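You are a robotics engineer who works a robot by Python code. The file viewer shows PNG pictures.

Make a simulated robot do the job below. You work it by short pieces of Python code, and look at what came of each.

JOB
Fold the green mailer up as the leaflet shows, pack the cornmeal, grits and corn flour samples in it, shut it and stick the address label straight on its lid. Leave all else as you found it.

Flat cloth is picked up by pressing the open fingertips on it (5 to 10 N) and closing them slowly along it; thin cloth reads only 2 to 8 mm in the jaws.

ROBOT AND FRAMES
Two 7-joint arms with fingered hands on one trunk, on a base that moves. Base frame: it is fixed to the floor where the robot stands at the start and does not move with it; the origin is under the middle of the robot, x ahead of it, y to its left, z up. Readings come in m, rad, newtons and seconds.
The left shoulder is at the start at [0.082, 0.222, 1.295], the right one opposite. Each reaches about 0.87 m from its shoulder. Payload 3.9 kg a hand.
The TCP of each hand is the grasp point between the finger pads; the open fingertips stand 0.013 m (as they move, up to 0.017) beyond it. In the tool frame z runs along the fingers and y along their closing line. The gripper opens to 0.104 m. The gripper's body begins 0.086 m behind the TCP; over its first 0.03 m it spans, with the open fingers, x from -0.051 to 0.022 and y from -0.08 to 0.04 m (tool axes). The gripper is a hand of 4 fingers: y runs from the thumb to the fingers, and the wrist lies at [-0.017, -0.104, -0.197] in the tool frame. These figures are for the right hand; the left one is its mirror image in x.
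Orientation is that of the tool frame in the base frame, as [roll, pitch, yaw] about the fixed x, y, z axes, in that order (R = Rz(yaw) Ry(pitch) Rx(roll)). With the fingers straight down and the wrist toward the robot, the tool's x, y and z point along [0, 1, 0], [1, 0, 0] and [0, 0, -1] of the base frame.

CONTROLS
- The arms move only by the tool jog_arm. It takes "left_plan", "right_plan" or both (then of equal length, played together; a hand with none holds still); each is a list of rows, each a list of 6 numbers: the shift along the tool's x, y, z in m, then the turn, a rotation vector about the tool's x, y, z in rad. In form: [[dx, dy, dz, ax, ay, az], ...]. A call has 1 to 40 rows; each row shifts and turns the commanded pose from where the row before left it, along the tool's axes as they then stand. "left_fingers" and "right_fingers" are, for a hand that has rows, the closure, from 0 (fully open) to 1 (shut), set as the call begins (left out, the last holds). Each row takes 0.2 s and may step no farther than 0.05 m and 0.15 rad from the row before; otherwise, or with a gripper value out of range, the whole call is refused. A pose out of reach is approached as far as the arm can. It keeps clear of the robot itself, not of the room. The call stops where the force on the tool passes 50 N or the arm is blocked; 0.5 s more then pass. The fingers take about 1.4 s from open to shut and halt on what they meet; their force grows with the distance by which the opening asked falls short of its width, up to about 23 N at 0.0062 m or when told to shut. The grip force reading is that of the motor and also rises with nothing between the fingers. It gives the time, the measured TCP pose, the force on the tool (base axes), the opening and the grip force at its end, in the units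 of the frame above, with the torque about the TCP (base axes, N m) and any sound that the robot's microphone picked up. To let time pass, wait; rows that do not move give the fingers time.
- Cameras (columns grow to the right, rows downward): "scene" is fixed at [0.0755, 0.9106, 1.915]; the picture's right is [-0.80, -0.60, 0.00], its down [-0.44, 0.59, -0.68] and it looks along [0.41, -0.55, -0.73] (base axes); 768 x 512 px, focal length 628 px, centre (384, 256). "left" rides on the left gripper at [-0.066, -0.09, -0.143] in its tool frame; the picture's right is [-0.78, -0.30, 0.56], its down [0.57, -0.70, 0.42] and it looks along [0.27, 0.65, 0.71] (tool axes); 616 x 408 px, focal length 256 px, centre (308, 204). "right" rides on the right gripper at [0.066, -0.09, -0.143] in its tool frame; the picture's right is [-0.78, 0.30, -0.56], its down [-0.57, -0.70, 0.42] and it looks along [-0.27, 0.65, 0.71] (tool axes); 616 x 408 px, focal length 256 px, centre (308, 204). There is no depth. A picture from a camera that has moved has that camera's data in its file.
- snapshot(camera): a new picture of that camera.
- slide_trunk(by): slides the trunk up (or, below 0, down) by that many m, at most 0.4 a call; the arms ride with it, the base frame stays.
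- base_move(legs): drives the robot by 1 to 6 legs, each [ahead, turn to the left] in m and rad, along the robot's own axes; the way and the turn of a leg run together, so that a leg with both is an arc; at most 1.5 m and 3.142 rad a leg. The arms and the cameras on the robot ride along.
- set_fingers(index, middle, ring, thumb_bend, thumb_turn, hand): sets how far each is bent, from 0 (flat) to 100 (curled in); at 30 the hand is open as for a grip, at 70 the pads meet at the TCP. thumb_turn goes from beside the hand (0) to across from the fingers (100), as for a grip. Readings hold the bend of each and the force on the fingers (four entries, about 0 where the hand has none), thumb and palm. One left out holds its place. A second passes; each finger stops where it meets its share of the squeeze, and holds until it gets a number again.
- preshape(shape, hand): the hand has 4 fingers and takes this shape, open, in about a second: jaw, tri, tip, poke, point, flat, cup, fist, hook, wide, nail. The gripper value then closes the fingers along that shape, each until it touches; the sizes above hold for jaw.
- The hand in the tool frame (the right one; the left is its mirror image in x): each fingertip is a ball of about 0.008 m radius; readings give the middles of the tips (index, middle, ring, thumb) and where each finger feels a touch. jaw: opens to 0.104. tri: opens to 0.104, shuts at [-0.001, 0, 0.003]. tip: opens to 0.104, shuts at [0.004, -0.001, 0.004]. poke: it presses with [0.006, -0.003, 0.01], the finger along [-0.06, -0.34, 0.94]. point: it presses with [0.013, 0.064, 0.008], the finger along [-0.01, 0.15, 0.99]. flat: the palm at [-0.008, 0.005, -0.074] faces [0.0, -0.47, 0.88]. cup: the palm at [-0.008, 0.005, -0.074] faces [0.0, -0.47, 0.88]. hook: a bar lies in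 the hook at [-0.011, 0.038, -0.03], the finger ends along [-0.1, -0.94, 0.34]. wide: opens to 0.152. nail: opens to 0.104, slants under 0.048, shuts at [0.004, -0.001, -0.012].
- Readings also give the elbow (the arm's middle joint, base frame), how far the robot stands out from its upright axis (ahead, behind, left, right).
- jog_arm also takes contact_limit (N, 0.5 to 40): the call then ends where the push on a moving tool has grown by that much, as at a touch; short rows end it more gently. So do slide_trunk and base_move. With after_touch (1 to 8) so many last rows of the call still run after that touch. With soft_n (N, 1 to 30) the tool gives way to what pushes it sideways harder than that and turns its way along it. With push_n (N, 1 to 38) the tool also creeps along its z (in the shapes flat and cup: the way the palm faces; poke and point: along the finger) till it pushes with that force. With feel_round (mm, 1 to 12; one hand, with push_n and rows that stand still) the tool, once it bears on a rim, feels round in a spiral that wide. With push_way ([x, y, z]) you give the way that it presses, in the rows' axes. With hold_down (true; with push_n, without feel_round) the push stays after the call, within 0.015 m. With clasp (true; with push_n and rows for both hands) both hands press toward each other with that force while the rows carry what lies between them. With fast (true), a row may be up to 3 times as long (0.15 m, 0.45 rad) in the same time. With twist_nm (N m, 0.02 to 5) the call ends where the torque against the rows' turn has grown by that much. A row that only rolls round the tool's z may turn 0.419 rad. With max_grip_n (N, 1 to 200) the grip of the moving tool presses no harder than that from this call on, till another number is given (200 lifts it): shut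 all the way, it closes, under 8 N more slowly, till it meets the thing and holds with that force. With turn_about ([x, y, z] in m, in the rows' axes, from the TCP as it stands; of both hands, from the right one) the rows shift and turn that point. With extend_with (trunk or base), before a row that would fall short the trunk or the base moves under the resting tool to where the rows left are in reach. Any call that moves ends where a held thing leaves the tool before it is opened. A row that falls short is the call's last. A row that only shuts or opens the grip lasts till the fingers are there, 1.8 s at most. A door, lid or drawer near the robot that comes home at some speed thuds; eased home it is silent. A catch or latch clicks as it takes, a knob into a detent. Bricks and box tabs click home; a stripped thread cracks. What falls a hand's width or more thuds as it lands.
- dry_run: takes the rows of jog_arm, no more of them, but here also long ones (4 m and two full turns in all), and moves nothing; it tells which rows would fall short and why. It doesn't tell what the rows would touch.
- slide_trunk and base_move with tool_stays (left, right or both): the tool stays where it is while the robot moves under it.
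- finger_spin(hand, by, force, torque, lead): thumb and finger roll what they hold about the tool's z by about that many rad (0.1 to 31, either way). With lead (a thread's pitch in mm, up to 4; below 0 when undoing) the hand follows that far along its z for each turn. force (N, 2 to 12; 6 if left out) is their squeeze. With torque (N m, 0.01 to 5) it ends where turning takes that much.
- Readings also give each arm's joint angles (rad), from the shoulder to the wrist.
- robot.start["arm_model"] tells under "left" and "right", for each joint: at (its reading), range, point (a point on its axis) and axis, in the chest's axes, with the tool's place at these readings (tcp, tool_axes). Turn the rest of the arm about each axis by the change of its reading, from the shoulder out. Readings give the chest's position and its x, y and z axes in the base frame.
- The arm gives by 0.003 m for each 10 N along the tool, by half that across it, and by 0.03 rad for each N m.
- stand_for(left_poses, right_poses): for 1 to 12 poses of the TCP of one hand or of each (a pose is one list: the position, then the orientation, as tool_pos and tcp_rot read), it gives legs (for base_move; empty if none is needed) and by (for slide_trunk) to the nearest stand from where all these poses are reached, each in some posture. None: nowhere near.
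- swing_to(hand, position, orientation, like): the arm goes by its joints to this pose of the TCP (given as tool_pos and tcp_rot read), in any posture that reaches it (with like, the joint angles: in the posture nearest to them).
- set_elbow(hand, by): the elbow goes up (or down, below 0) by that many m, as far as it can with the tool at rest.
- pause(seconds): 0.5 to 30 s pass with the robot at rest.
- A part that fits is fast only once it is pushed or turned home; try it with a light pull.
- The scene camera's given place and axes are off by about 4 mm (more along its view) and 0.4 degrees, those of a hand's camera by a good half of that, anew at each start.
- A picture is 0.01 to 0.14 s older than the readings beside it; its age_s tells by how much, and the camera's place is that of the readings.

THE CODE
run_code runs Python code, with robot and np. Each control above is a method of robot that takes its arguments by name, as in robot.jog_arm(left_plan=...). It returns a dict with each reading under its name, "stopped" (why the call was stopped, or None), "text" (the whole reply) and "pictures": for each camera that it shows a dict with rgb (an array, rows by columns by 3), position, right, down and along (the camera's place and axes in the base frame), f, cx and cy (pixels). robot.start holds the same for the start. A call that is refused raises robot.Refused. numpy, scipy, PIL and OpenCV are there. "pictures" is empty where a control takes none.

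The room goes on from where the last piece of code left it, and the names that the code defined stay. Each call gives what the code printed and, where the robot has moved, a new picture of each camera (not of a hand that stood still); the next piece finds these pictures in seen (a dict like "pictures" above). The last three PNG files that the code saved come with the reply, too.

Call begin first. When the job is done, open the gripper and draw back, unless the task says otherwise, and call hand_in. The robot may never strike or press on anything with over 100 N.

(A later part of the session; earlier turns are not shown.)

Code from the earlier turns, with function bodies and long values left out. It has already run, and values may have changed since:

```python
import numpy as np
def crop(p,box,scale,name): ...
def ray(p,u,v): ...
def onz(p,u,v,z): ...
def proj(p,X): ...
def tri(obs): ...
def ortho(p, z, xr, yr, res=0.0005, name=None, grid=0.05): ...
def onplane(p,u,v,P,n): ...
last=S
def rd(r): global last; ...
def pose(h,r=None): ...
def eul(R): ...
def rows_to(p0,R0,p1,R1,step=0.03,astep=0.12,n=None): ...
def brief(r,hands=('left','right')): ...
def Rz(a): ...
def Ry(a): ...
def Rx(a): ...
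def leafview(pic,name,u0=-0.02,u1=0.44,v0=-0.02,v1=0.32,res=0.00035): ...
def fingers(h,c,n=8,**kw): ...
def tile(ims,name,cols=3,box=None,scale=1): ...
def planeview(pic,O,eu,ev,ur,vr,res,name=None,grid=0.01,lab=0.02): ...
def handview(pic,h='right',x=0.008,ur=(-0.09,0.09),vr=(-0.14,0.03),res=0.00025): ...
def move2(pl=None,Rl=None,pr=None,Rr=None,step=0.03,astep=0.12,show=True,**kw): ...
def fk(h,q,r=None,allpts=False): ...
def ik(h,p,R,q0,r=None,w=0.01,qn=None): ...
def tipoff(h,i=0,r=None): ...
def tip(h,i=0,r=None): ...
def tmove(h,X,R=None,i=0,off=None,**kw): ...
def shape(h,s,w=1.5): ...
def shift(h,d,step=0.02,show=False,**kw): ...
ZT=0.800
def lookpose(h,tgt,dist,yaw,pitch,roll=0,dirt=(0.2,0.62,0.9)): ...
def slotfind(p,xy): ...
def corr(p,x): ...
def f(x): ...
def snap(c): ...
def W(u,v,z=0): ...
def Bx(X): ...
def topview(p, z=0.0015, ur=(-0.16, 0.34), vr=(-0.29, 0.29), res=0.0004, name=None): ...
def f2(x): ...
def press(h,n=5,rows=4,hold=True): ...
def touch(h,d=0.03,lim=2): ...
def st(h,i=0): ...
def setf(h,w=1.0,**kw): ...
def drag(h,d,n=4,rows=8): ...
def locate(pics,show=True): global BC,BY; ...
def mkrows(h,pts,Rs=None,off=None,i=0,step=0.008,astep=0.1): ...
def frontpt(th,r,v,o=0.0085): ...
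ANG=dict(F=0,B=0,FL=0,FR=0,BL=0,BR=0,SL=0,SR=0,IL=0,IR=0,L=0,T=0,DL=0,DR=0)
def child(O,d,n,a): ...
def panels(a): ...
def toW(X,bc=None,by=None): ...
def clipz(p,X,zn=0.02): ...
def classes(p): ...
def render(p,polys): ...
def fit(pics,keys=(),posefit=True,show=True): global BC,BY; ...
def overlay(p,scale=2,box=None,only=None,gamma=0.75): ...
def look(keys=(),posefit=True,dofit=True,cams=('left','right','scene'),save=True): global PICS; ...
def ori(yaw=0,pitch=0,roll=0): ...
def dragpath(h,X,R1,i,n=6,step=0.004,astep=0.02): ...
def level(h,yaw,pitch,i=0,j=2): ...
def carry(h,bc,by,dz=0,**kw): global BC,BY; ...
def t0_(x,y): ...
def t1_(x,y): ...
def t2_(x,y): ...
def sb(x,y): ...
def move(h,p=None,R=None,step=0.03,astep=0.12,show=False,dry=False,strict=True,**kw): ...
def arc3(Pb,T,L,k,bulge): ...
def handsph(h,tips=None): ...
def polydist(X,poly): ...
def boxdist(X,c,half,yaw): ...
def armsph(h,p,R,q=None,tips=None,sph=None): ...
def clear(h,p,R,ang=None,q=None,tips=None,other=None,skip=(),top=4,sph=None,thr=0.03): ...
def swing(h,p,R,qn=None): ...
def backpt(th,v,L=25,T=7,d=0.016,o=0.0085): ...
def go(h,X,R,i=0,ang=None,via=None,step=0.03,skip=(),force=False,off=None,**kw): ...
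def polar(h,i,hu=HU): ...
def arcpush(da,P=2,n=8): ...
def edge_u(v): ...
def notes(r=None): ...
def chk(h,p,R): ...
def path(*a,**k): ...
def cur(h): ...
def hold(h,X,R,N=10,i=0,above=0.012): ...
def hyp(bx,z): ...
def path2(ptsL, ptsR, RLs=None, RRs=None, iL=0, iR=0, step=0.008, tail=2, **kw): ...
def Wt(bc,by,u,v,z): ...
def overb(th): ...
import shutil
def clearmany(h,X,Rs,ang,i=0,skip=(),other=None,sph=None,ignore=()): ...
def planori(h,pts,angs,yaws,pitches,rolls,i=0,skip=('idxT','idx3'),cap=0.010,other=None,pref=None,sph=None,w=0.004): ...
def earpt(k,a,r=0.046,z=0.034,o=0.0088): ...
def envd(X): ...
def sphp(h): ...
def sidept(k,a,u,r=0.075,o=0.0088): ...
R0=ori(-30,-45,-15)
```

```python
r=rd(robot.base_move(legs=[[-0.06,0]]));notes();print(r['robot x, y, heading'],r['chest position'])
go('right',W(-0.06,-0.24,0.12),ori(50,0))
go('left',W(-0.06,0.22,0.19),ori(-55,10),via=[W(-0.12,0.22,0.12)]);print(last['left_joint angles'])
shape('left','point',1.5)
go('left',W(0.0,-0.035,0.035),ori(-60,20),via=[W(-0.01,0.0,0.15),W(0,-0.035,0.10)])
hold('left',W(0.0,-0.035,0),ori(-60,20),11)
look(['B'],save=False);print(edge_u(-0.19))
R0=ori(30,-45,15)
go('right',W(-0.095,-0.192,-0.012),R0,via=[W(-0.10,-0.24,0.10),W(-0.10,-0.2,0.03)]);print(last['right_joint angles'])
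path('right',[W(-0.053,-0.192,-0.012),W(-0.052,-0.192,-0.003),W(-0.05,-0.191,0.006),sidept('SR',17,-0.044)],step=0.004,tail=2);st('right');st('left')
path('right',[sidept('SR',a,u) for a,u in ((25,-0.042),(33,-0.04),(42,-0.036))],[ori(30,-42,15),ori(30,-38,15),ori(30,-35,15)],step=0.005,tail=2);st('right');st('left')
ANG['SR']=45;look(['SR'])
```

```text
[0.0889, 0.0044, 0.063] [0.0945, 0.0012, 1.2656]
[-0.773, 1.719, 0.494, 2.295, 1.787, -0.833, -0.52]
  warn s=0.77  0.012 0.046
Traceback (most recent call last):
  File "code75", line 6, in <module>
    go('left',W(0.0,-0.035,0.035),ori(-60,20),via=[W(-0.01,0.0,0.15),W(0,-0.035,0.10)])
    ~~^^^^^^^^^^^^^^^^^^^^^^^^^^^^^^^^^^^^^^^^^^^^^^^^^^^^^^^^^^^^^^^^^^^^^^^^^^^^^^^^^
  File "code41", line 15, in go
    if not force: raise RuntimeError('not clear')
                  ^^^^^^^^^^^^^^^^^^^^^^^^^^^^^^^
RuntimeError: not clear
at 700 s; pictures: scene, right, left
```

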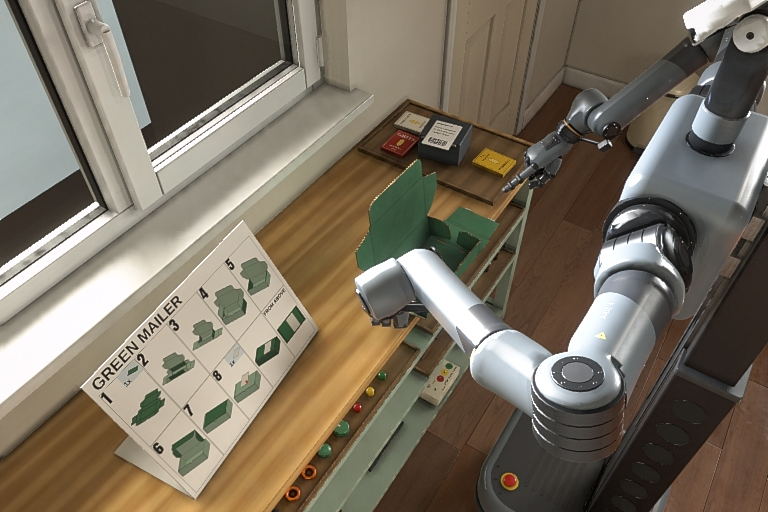

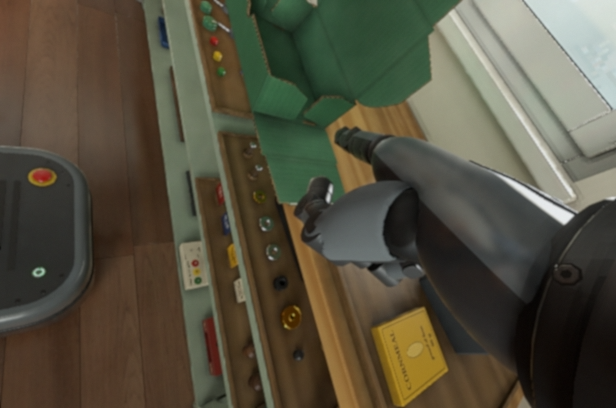

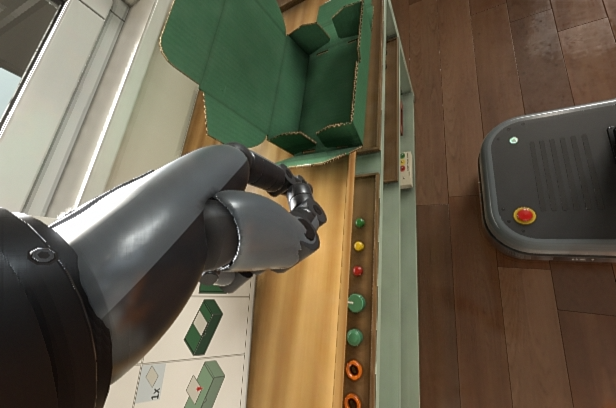

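```python
R=ori(-60,20)
p,_=pose('left')
swing('left',W(-0.04,0.2,0.22)-R@tipoff('left'),R,qn=np.array([0.7,1.0,-0.9,2.2,1.0,-1.2,0.2]))
go('left',W(0.0,-0.035,0.035),ori(-60,20),via=[W(-0.01,0.0,0.15),W(0,-0.035,0.10)])
hold('left',W(0.0,-0.035,0),ori(-60,20),11)
look(['B'],save=False);print(edge_u(-0.19))
R0=ori(30,-45,15)
go('right',W(-0.095,-0.192,-0.012),R0,via=[W(-0.10,-0.24,0.10),W(-0.10,-0.2,0.03)]);print(last['right_joint angles'])
path('right',[W(-0.053,-0.192,-0.012),W(-0.052,-0.192,-0.003),W(-0.05,-0.191,0.006),sidept('SR',17,-0.044)],step=0.004,tail=2);st('right');st('left')
path('right',[sidept('SR',a,u) for a,u in ((25,-0.042),(33,-0.04),(42,-0.036))],[ori(30,-42,15),ori(30,-38,15),ori(30,-35,15)],step=0.005,tail=2);st('right');st('left')
ANG['SR']=45;look(['SR'])
```

```text
q [ 0.59  1.69 -0.61  2.3   1.73 -1.15 -0.27] 0.0 ['', '', '', '', '', '', '']
[0.567, 1.679, -0.595, 2.306, 1.716, -1.154, -0.264]
l tip [ 0.0011 -0.0416  0.0109] F [-0.49, 0.78, 9.81] ff [11.0, 0.1, 0.0, 0.1, 0.0, 0.0] None
BC [0.5742 0.0596 0.8   ] BY 2.10 moved [-1.5  1.1] {'B': 82.0}
-0.03796445776845713
[-0.133, 0.881, -1.117, 1.428, 0.66, 0.867, 0.038]
r tip [-0.0444 -0.1918  0.0133] F [-0.23, 0.15, -1.26] ff [1.1, 0.1, 0.0, 0.0, 0.1, 0.1] None
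l tip [ 0.0029 -0.0422  0.0111] F [-0.66, 2.05, 11.2] ff [11.1, 0.1, 0.1, 0.0, 0.0, 0.0] None
r tip [-0.0352 -0.1776  0.0472] F [-0.48, -0.69, -1.44] ff [1.1, 0.0, 0.0, 0.1, 0.1, 0.0] None
l tip [ 0.003  -0.0423  0.0112] F [-1.11, 1.7, 10.84] ff [11.3, 0.0, 0.0, 0.0, 0.1, 0.0] None
BC [0.5742 0.0591 0.8   ] BY 2.30 moved [-0.  -0.5] {'SR': 45.0}
at 724 s; pictures: scene, right, left, ov.png
```

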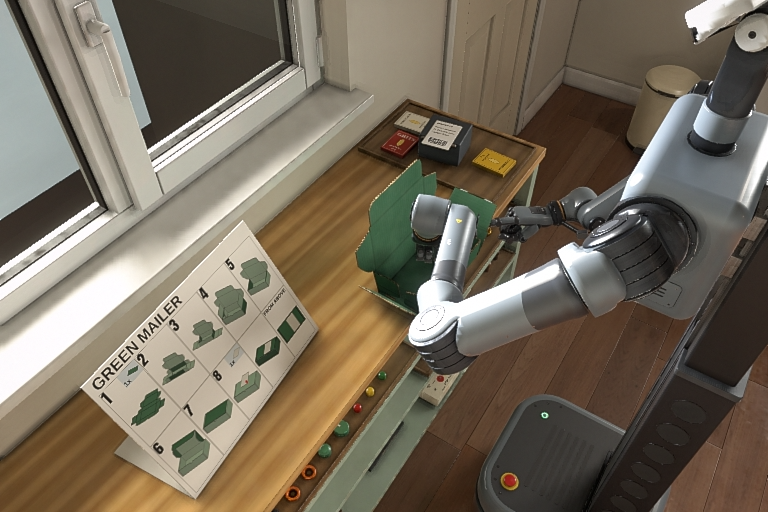

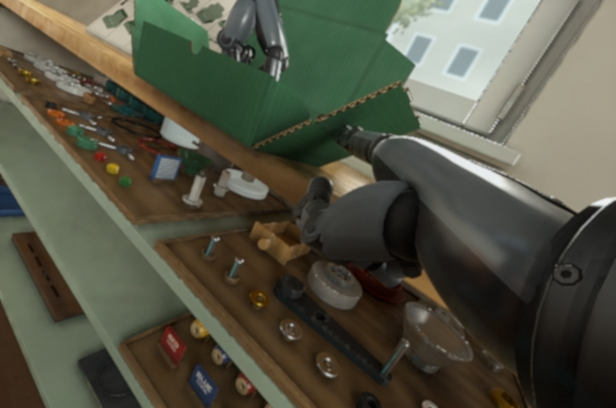

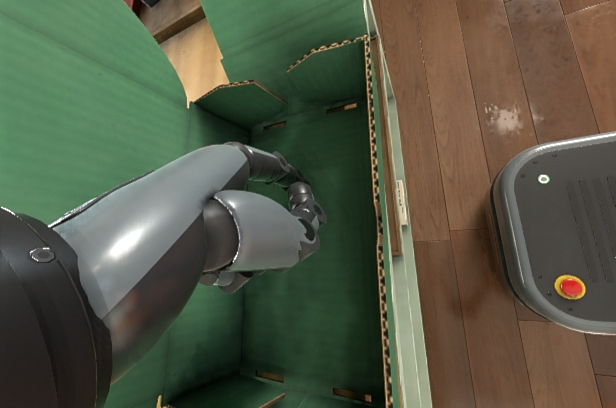

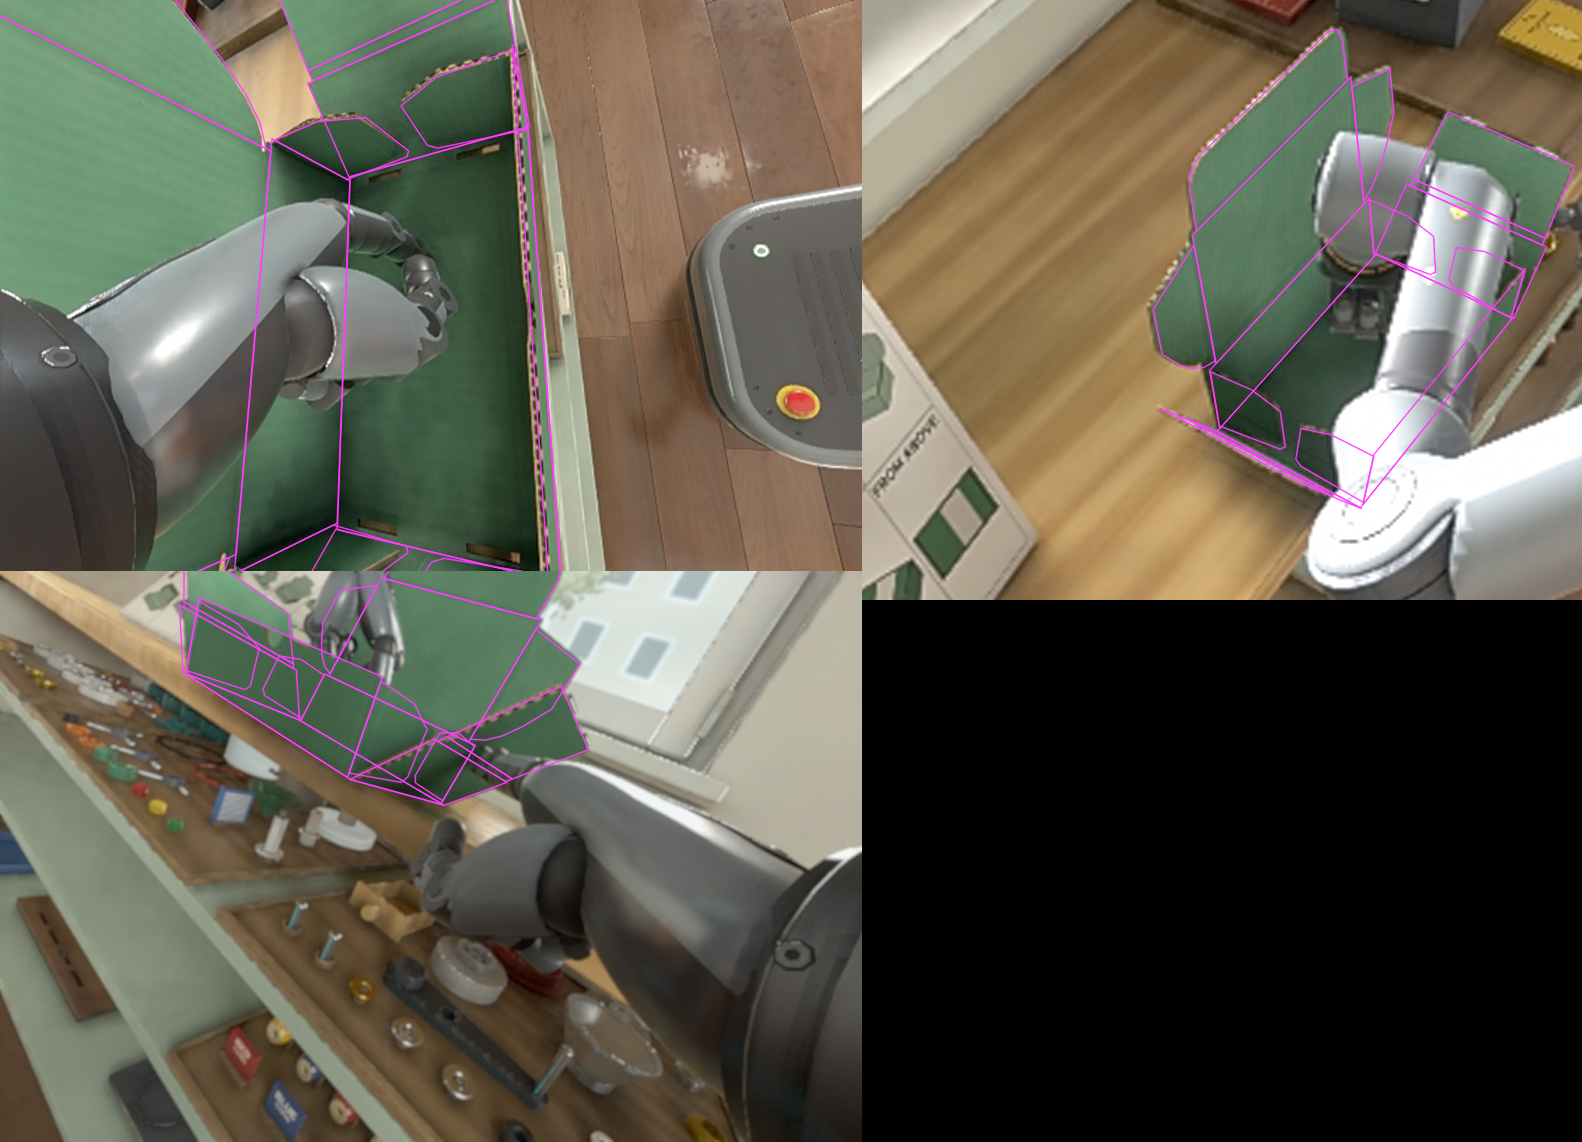

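```python
path('right',[sidept('SR',a,u,r) for a,u,r in ((55,-0.032,0.072),(68,-0.028,0.069),(80,-0.025,0.066),(90,-0.025,0.064))],[ori(35,-30,15),ori(40,-25,10),ori(40,-22,10),ori(40,-22,10)],step=0.005,tail=3);st('right');st('left')
path('right',[sidept('SR',70,-0.03,0.067),sidept('SR',50,-0.04,0.075),W(-0.10,-0.2,0.06)],step=0.008,tail=2);st('right')
ANG['SR']=54;look(['SR'],save=False)
shift('left',[0,0,0.10])
RL=ori(-70,25);RR=ori(70,25)
go('right',W(-0.10,-0.12,0.13),ori(60,15))
shape('right','point',1.0)
go('left',W(-0.095,0.085,0.045),RL,via=[W(-0.06,0.06,0.11),W(-0.095,0.085,0.09)])
go('right',W(-0.095,-0.085,0.045),RR,via=[W(-0.095,-0.09,0.10)])
tb=[0.625,0.06,ZT]
path2([W(-0.079,0.085,0.045),Wt(tb,3.5,-0.0785,0.085,0.045)],[W(-0.079,-0.085,0.045),Wt(tb,3.5,-0.0785,-0.085,0.045)])
BC=np.array(tb);BY=3.5
path2([W(-0.095,0.085,0.045),W(-0.09,0.09,0.13)],[W(-0.095,-0.085,0.045),W(-0.09,-0.09,0.13)],step=0.02)
look(['B','L','SL','SR'])
```

```text
r tip [-0.024  -0.1254  0.0717] F [-0.1, -0.87, -0.38] ff [1.0, 0.0, 0.0, 0.0, 0.0, 0.1] None
l tip [ 0.0027 -0.0419  0.0115] F [-0.74, 1.83, 11.56] ff [10.9, 0.0, 0.0, 0.0, 0.1, 0.1] None
r tip [-0.1017 -0.2021  0.0499] F [-0.52, 0.24, -0.04] ff [0.1, 0.0, 0.0, 0.0, 0.0, 0.0] None
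BC [0.5742 0.0581 0.8   ] BY 2.10 moved [-0. -1.] {'SR': 50.0}
BC [0.6295 0.0605 0.8   ] BY 3.10 moved [4.5 0.2] {'B': 82.0, 'L': 1.0, 'SL': 54.0, 'SR': 50.0}
at 748 s; pictures: scene, right, left, ov.png
```

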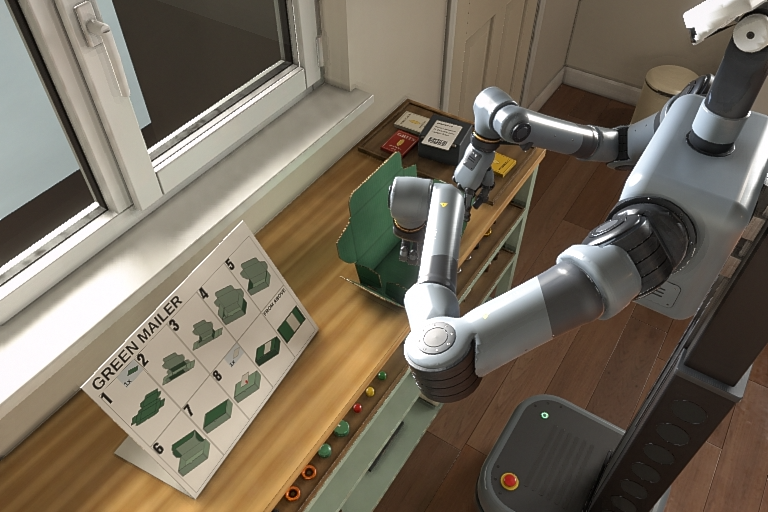

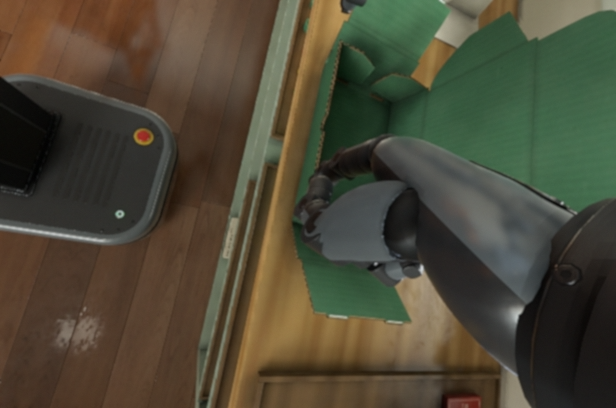

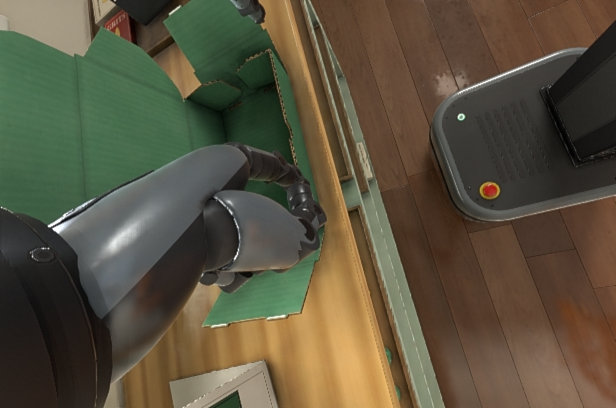

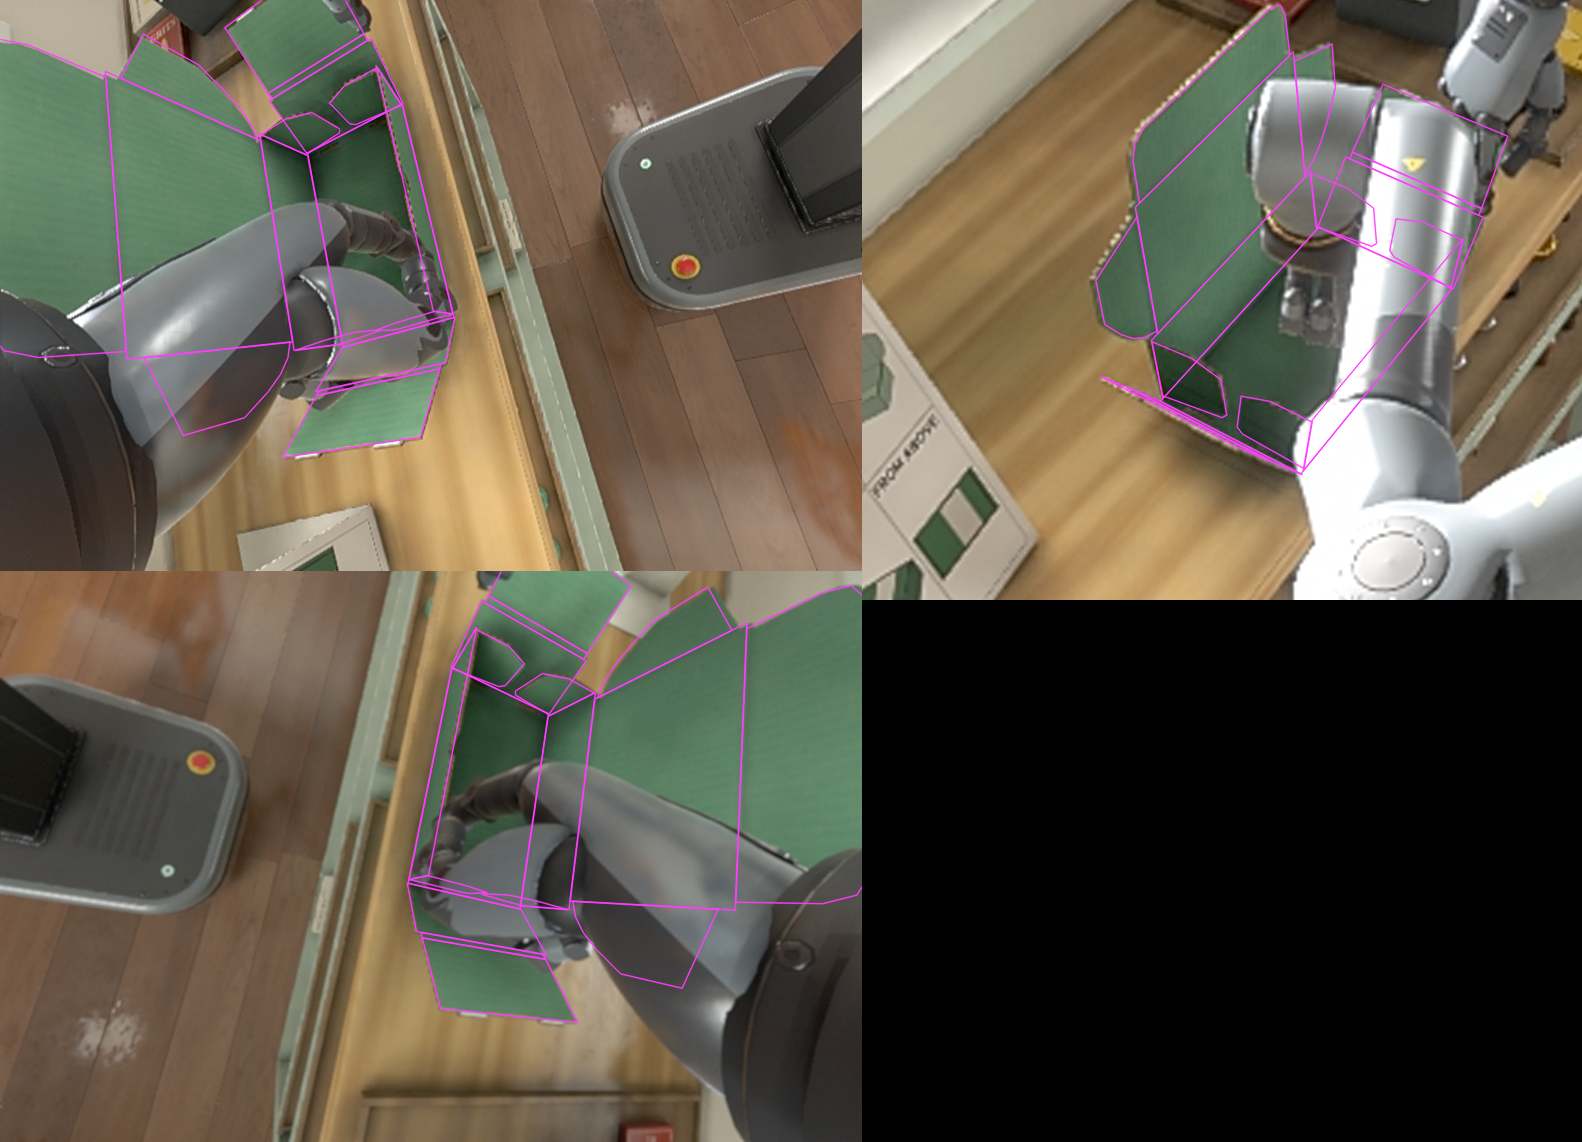

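```python
r=rd(robot.base_move(legs=[[0.035,0]]));notes();print(r['robot x, y, heading'],r['chest position'])
RL=ori(-62,20)
go('left',W(-0.012,0.012,0.035),RL,via=[W(-0.02,0.02,0.13)])
hold('left',W(-0.012,0.012,0),RL,11)
look(['B','L'],save=False)
RR=ori(55,15)
go('right',W(-0.09,-0.085,0.052),RR,via=[W(-0.09,-0.09,0.10)])
path('right',[frontpt(86,0.052,-0.085),frontpt(97,0.052,-0.085)],step=0.003,tail=3);st('right')
path('right',[W(-0.09,-0.085,0.054),W(-0.09,-0.12,0.15)],step=0.015)
RR=ori(30,15)
go('right',backpt(78,-0.075,0,0,0.018),RR,via=[W(0.0,-0.17,0.27),W(0.125,-0.10,0.28)])
path('right',[backpt(b,-0.075,L,0,0.018) for b,L in ((84,1),(90,5),(94,9))],step=0.006,tail=3);st('right')
path('right',[backpt(b,-0.075,L,0,0.018) for b,L in ((88,3),(80,0))]+[W(0.125,-0.10,0.28)],step=0.006,tail=1)
go('right',W(0.0,-0.24,0.22),ori(60,5),via=[W(0.08,-0.2,0.28)])
ANG.update(B=87,F=87);look(['B','L'])
```

```text
[0.1235, 0.0048, 0.065] [0.1271, 0.0042, 1.2654]
l tip [-0.0102  0.0135  0.0109] F [-0.89, 1.1, 9.72] ff [12.8, 0.0, 0.1, 0.1, 0.1, 0.1] None
BC [0.6285 0.062  0.8   ] BY 3.10 moved [-0.9  1.6] {'B': 82.0, 'L': -1.0}
r tip [-0.0652 -0.0869  0.0529] F [-3.25, -1.91, 0.26] ff [4.4, 0.0, 0.0, 0.0, 0.0, 0.0] None
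r tip [ 0.0348 -0.0762  0.2225] F [0.71, 0.28, -0.28] ff [0.6, 0.0, 0.1, 0.1, 0.1, 0.1] None
BC [0.632  0.0595 0.8   ] BY 4.70 moved [ 3.4 -2.7] {'B': 87.0, 'L': 5.0}
at 783 s; pictures: scene, right, left, ov.png
```

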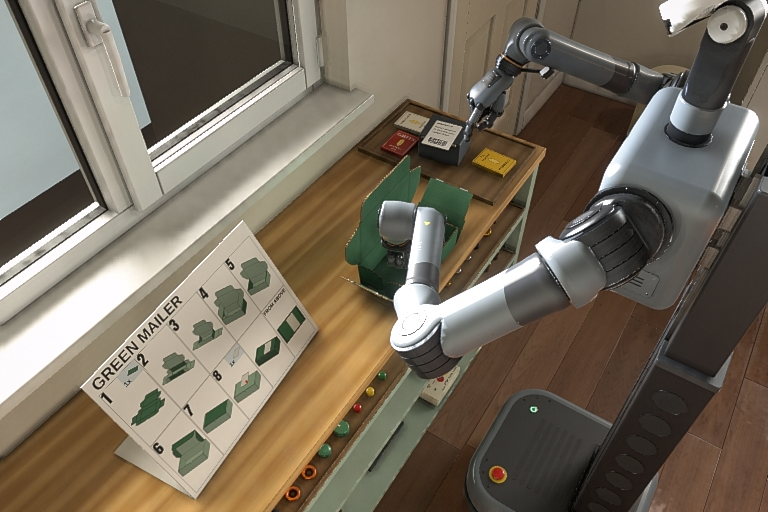

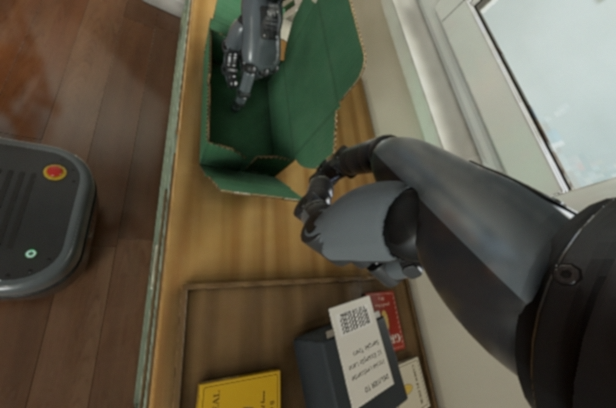

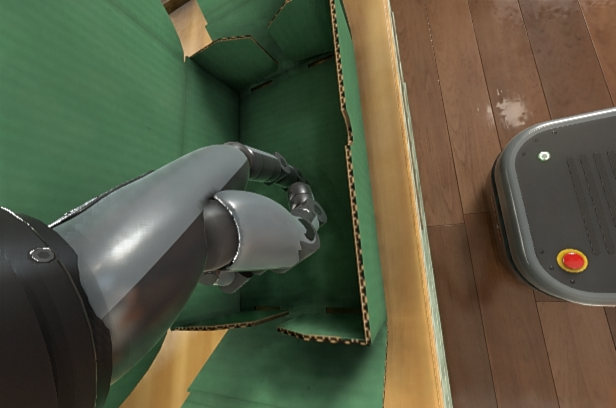

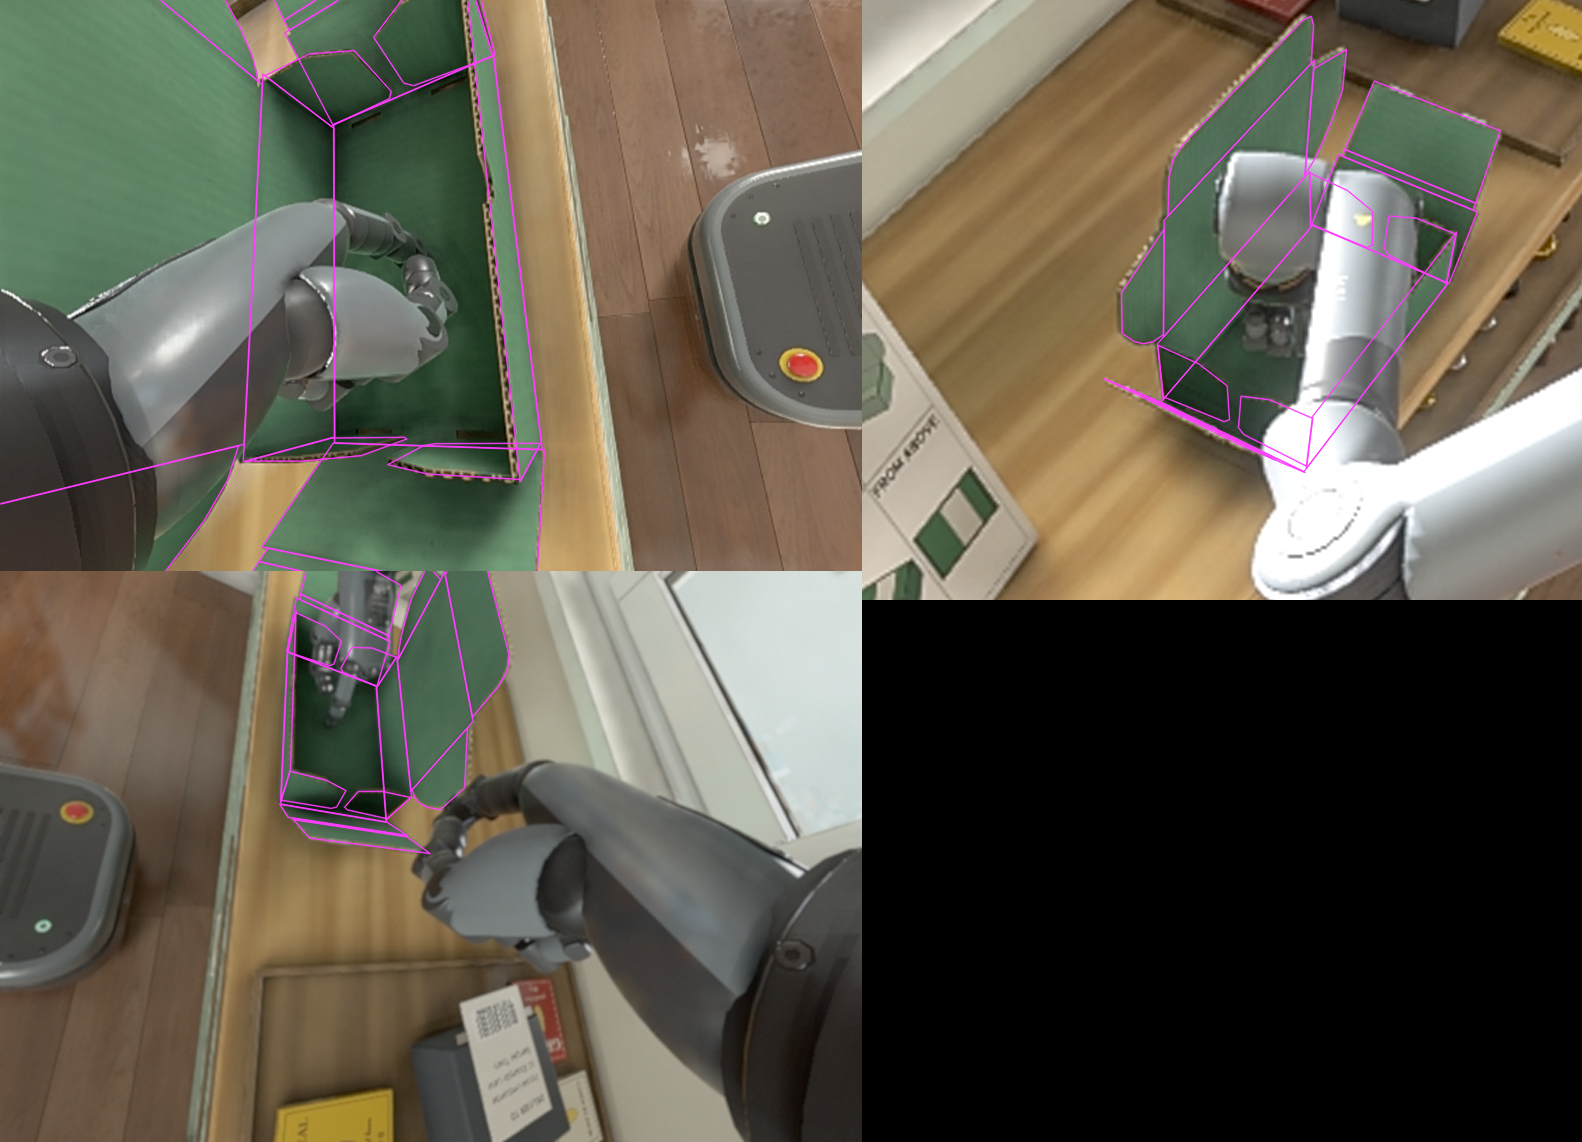

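```python
shape('right','jaw',1.0);fingers('right',0.45);print(last['right_fingertips'])
def rollpt(sd,S_,I_,s,u=0.0,o=0.0088):
    _,FR=panels({**ANG,'S'+sd:S_,'I'+sd:I_});O,d,n,e=FR['I'+sd];X=O+d*s-n*o;return W(u,X[1],X[2])
ST=[(36,0,0.052,-35),(52,4,0.052,-35),(65,20,0.05,-30),(80,28,0.047,-25),(91,32,0.045,-20),(91,60,0.043,-10),(91,90,0.042,0),(91,115,0.04,5),(91,135,0.04,0)]
q=np.array(last['right_joint angles']);oth=cur('left')
for S_,I_,s,pi in ST:
    R=ori(88,pi);X=rollpt('R',S_,I_,s,-0.003);p=X-R@tipoff('right',1);q,e1,e2=ik('right',p,R,q)
    print(S_,I_,np.round(Bx(X),3),'th',np.round(Bx(p+R@tipoff('right',3)),3),np.round(q,1),round(e1,3),clear('right',p,R,{'SR':max(S_,50),'IR':I_},q,other=oth,skip=('idxT','midT','rngT')))
```

```text
[[0.0093, 0.0368, 0.0048], [-0.0114, 0.0362, 0.0041], [-0.0332, 0.0363, 0.0003], [-0.0002, -0.0381, 0.0023]]
36 0 [-0.003 -0.22   0.065] th [-0.016 -0.281  0.024] [ 0.2  0.5  0.   1.3  1.8 -1.6 -1.6] 0.0 tray-thT:9 IR-mid2:11 table-thT:16
52 4 [-0.003 -0.195  0.094] th [-0.016 -0.257  0.053] [ 0.2  0.5  0.   1.4  1.8 -1.6 -1.5] 0.0 IR-idx2:-6
65 20 [-0.003 -0.158  0.113] th [-0.016 -0.223  0.078] [ 0.2  0.5 -0.   1.6  1.7 -1.5 -1.3] 0.0 IR-mid2:-6
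80 28 [-0.003 -0.121  0.117] th [-0.017 -0.189  0.087] [ 0.2  0.5 -0.1  1.7  1.6 -1.5 -1.2] 0.0 IR-mid2:-3
91 32 [-0.003 -0.097  0.113] th [-0.017 -0.167  0.089] [ 0.2  0.5 -0.2  1.8  1.5 -1.4 -1.1] 0.0 IR-mid2:0
91 60 [-0.003 -0.079  0.098] th [-0.017 -0.152  0.087] [ 0.3  0.5 -0.3  1.8  1.3 -1.4 -1. ] 0.0 IR-mid3:3 L-palm:28 DR-palm:29 T-palm:29
91 90 [-0.003 -0.069  0.077] th [-0.017 -0.143  0.079] [ 0.3  0.5 -0.5  1.8  1.1 -1.4 -0.9] 0.0 IR-mid3:5 MR-thT:21 SR-thT:21 FR-thT:27
91 115 [-0.003 -0.07   0.058] th [-0.017 -0.144  0.066] [ 0.4  0.5 -0.5  1.8  1.  -1.5 -0.8] 0.0 IR-mid3:7 MR-thT:19 SR-thT:19 FR-thT:23
91 135 [-0.003 -0.076  0.044] th [-0.017 -0.15   0.046] [ 0.3  0.5 -0.5  1.8  1.1 -1.4 -0.9] 0.0 IR-idx3:7 SR-thT:24 FR-thT:26 L-palm:29
at 787 s; pictures: scene, right, left
```

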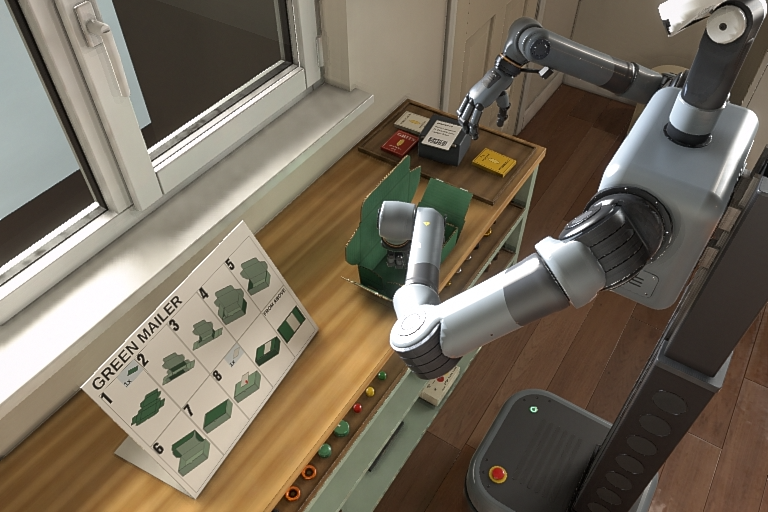

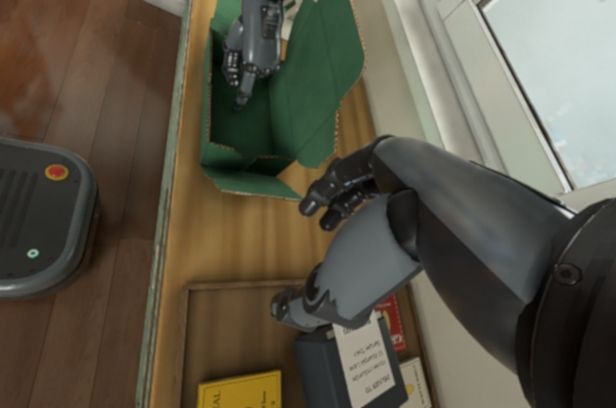

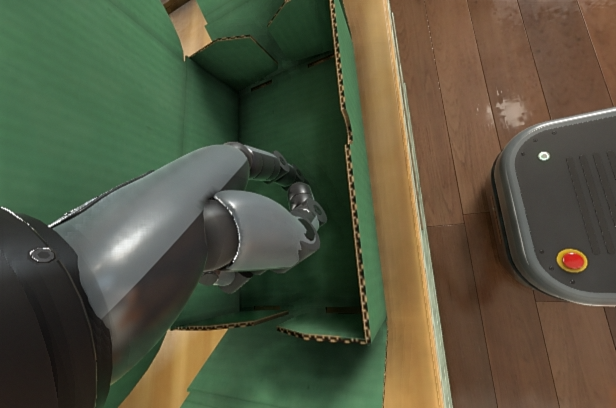

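```python
fingers('right',0.57);print(last['right_fingertips'])
ST=[(52,4,0.052,-35),(65,20,0.05,-30),(80,28,0.047,-25),(91,32,0.045,-20),(91,60,0.043,-10),(91,90,0.042,0)]
go('right',W(-0.003,-0.228,0.082),ori(88,-35),i=1,via=[W(-0.003,-0.24,0.15)])
path('right',[rollpt('R',a,b,s,-0.003) for a,b,s,_ in ST[:4]],[ori(88,x[3]) for x in ST[:4]],i=1,step=0.006,tail=3);st('right',1);st('left')
ANG.update(SR=90,IR=32);look(['SR','IR'],posefit=False);shutil.copy('ov.png','a.png')
path('right',[rollpt('R',91,b,0.043,-0.003) for b in (45,60,75,90)],[ori(88,x) for x in (-15,-10,-5,0)],i=1,step=0.005,tail=3);st('right',1);st('left')
ANG.update(SR=90,IR=90);look(dofit=False)
```

```text
[[0.0101, 0.0305, 0.0041], [-0.0105, 0.0298, 0.0039], [-0.032, 0.0311, -0.0005], [0.0004, -0.0311, 0.0028]]
r tip [-0.0036 -0.0985  0.1139] F [0.59, -1.18, 0.72] ff [0.6, 0.8, 0.0, 0.1, 0.1, 0.0] None
l tip [-0.0112  0.0112  0.0091] F [0.28, -0.27, 10.98] ff [11.1, 0.0, 0.0, 0.0, 0.1, 0.1] None
BC [0.632  0.0595 0.8   ] BY 4.70 moved [0. 0.] {'SR': 94.0, 'IR': 29.0}
r tip [-0.0023 -0.0662  0.0765] F [0.18, 0.1, 1.67] ff [0.1, 1.9, 0.0, 0.0, 0.0, 0.1] None
l tip [-0.0113  0.0113  0.009 ] F [0.85, -0.88, 10.79] ff [10.5, 0.0, 0.0, 0.0, 0.1, 0.1] None
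at 801 s; pictures: scene, right, a.png, ov.png
```

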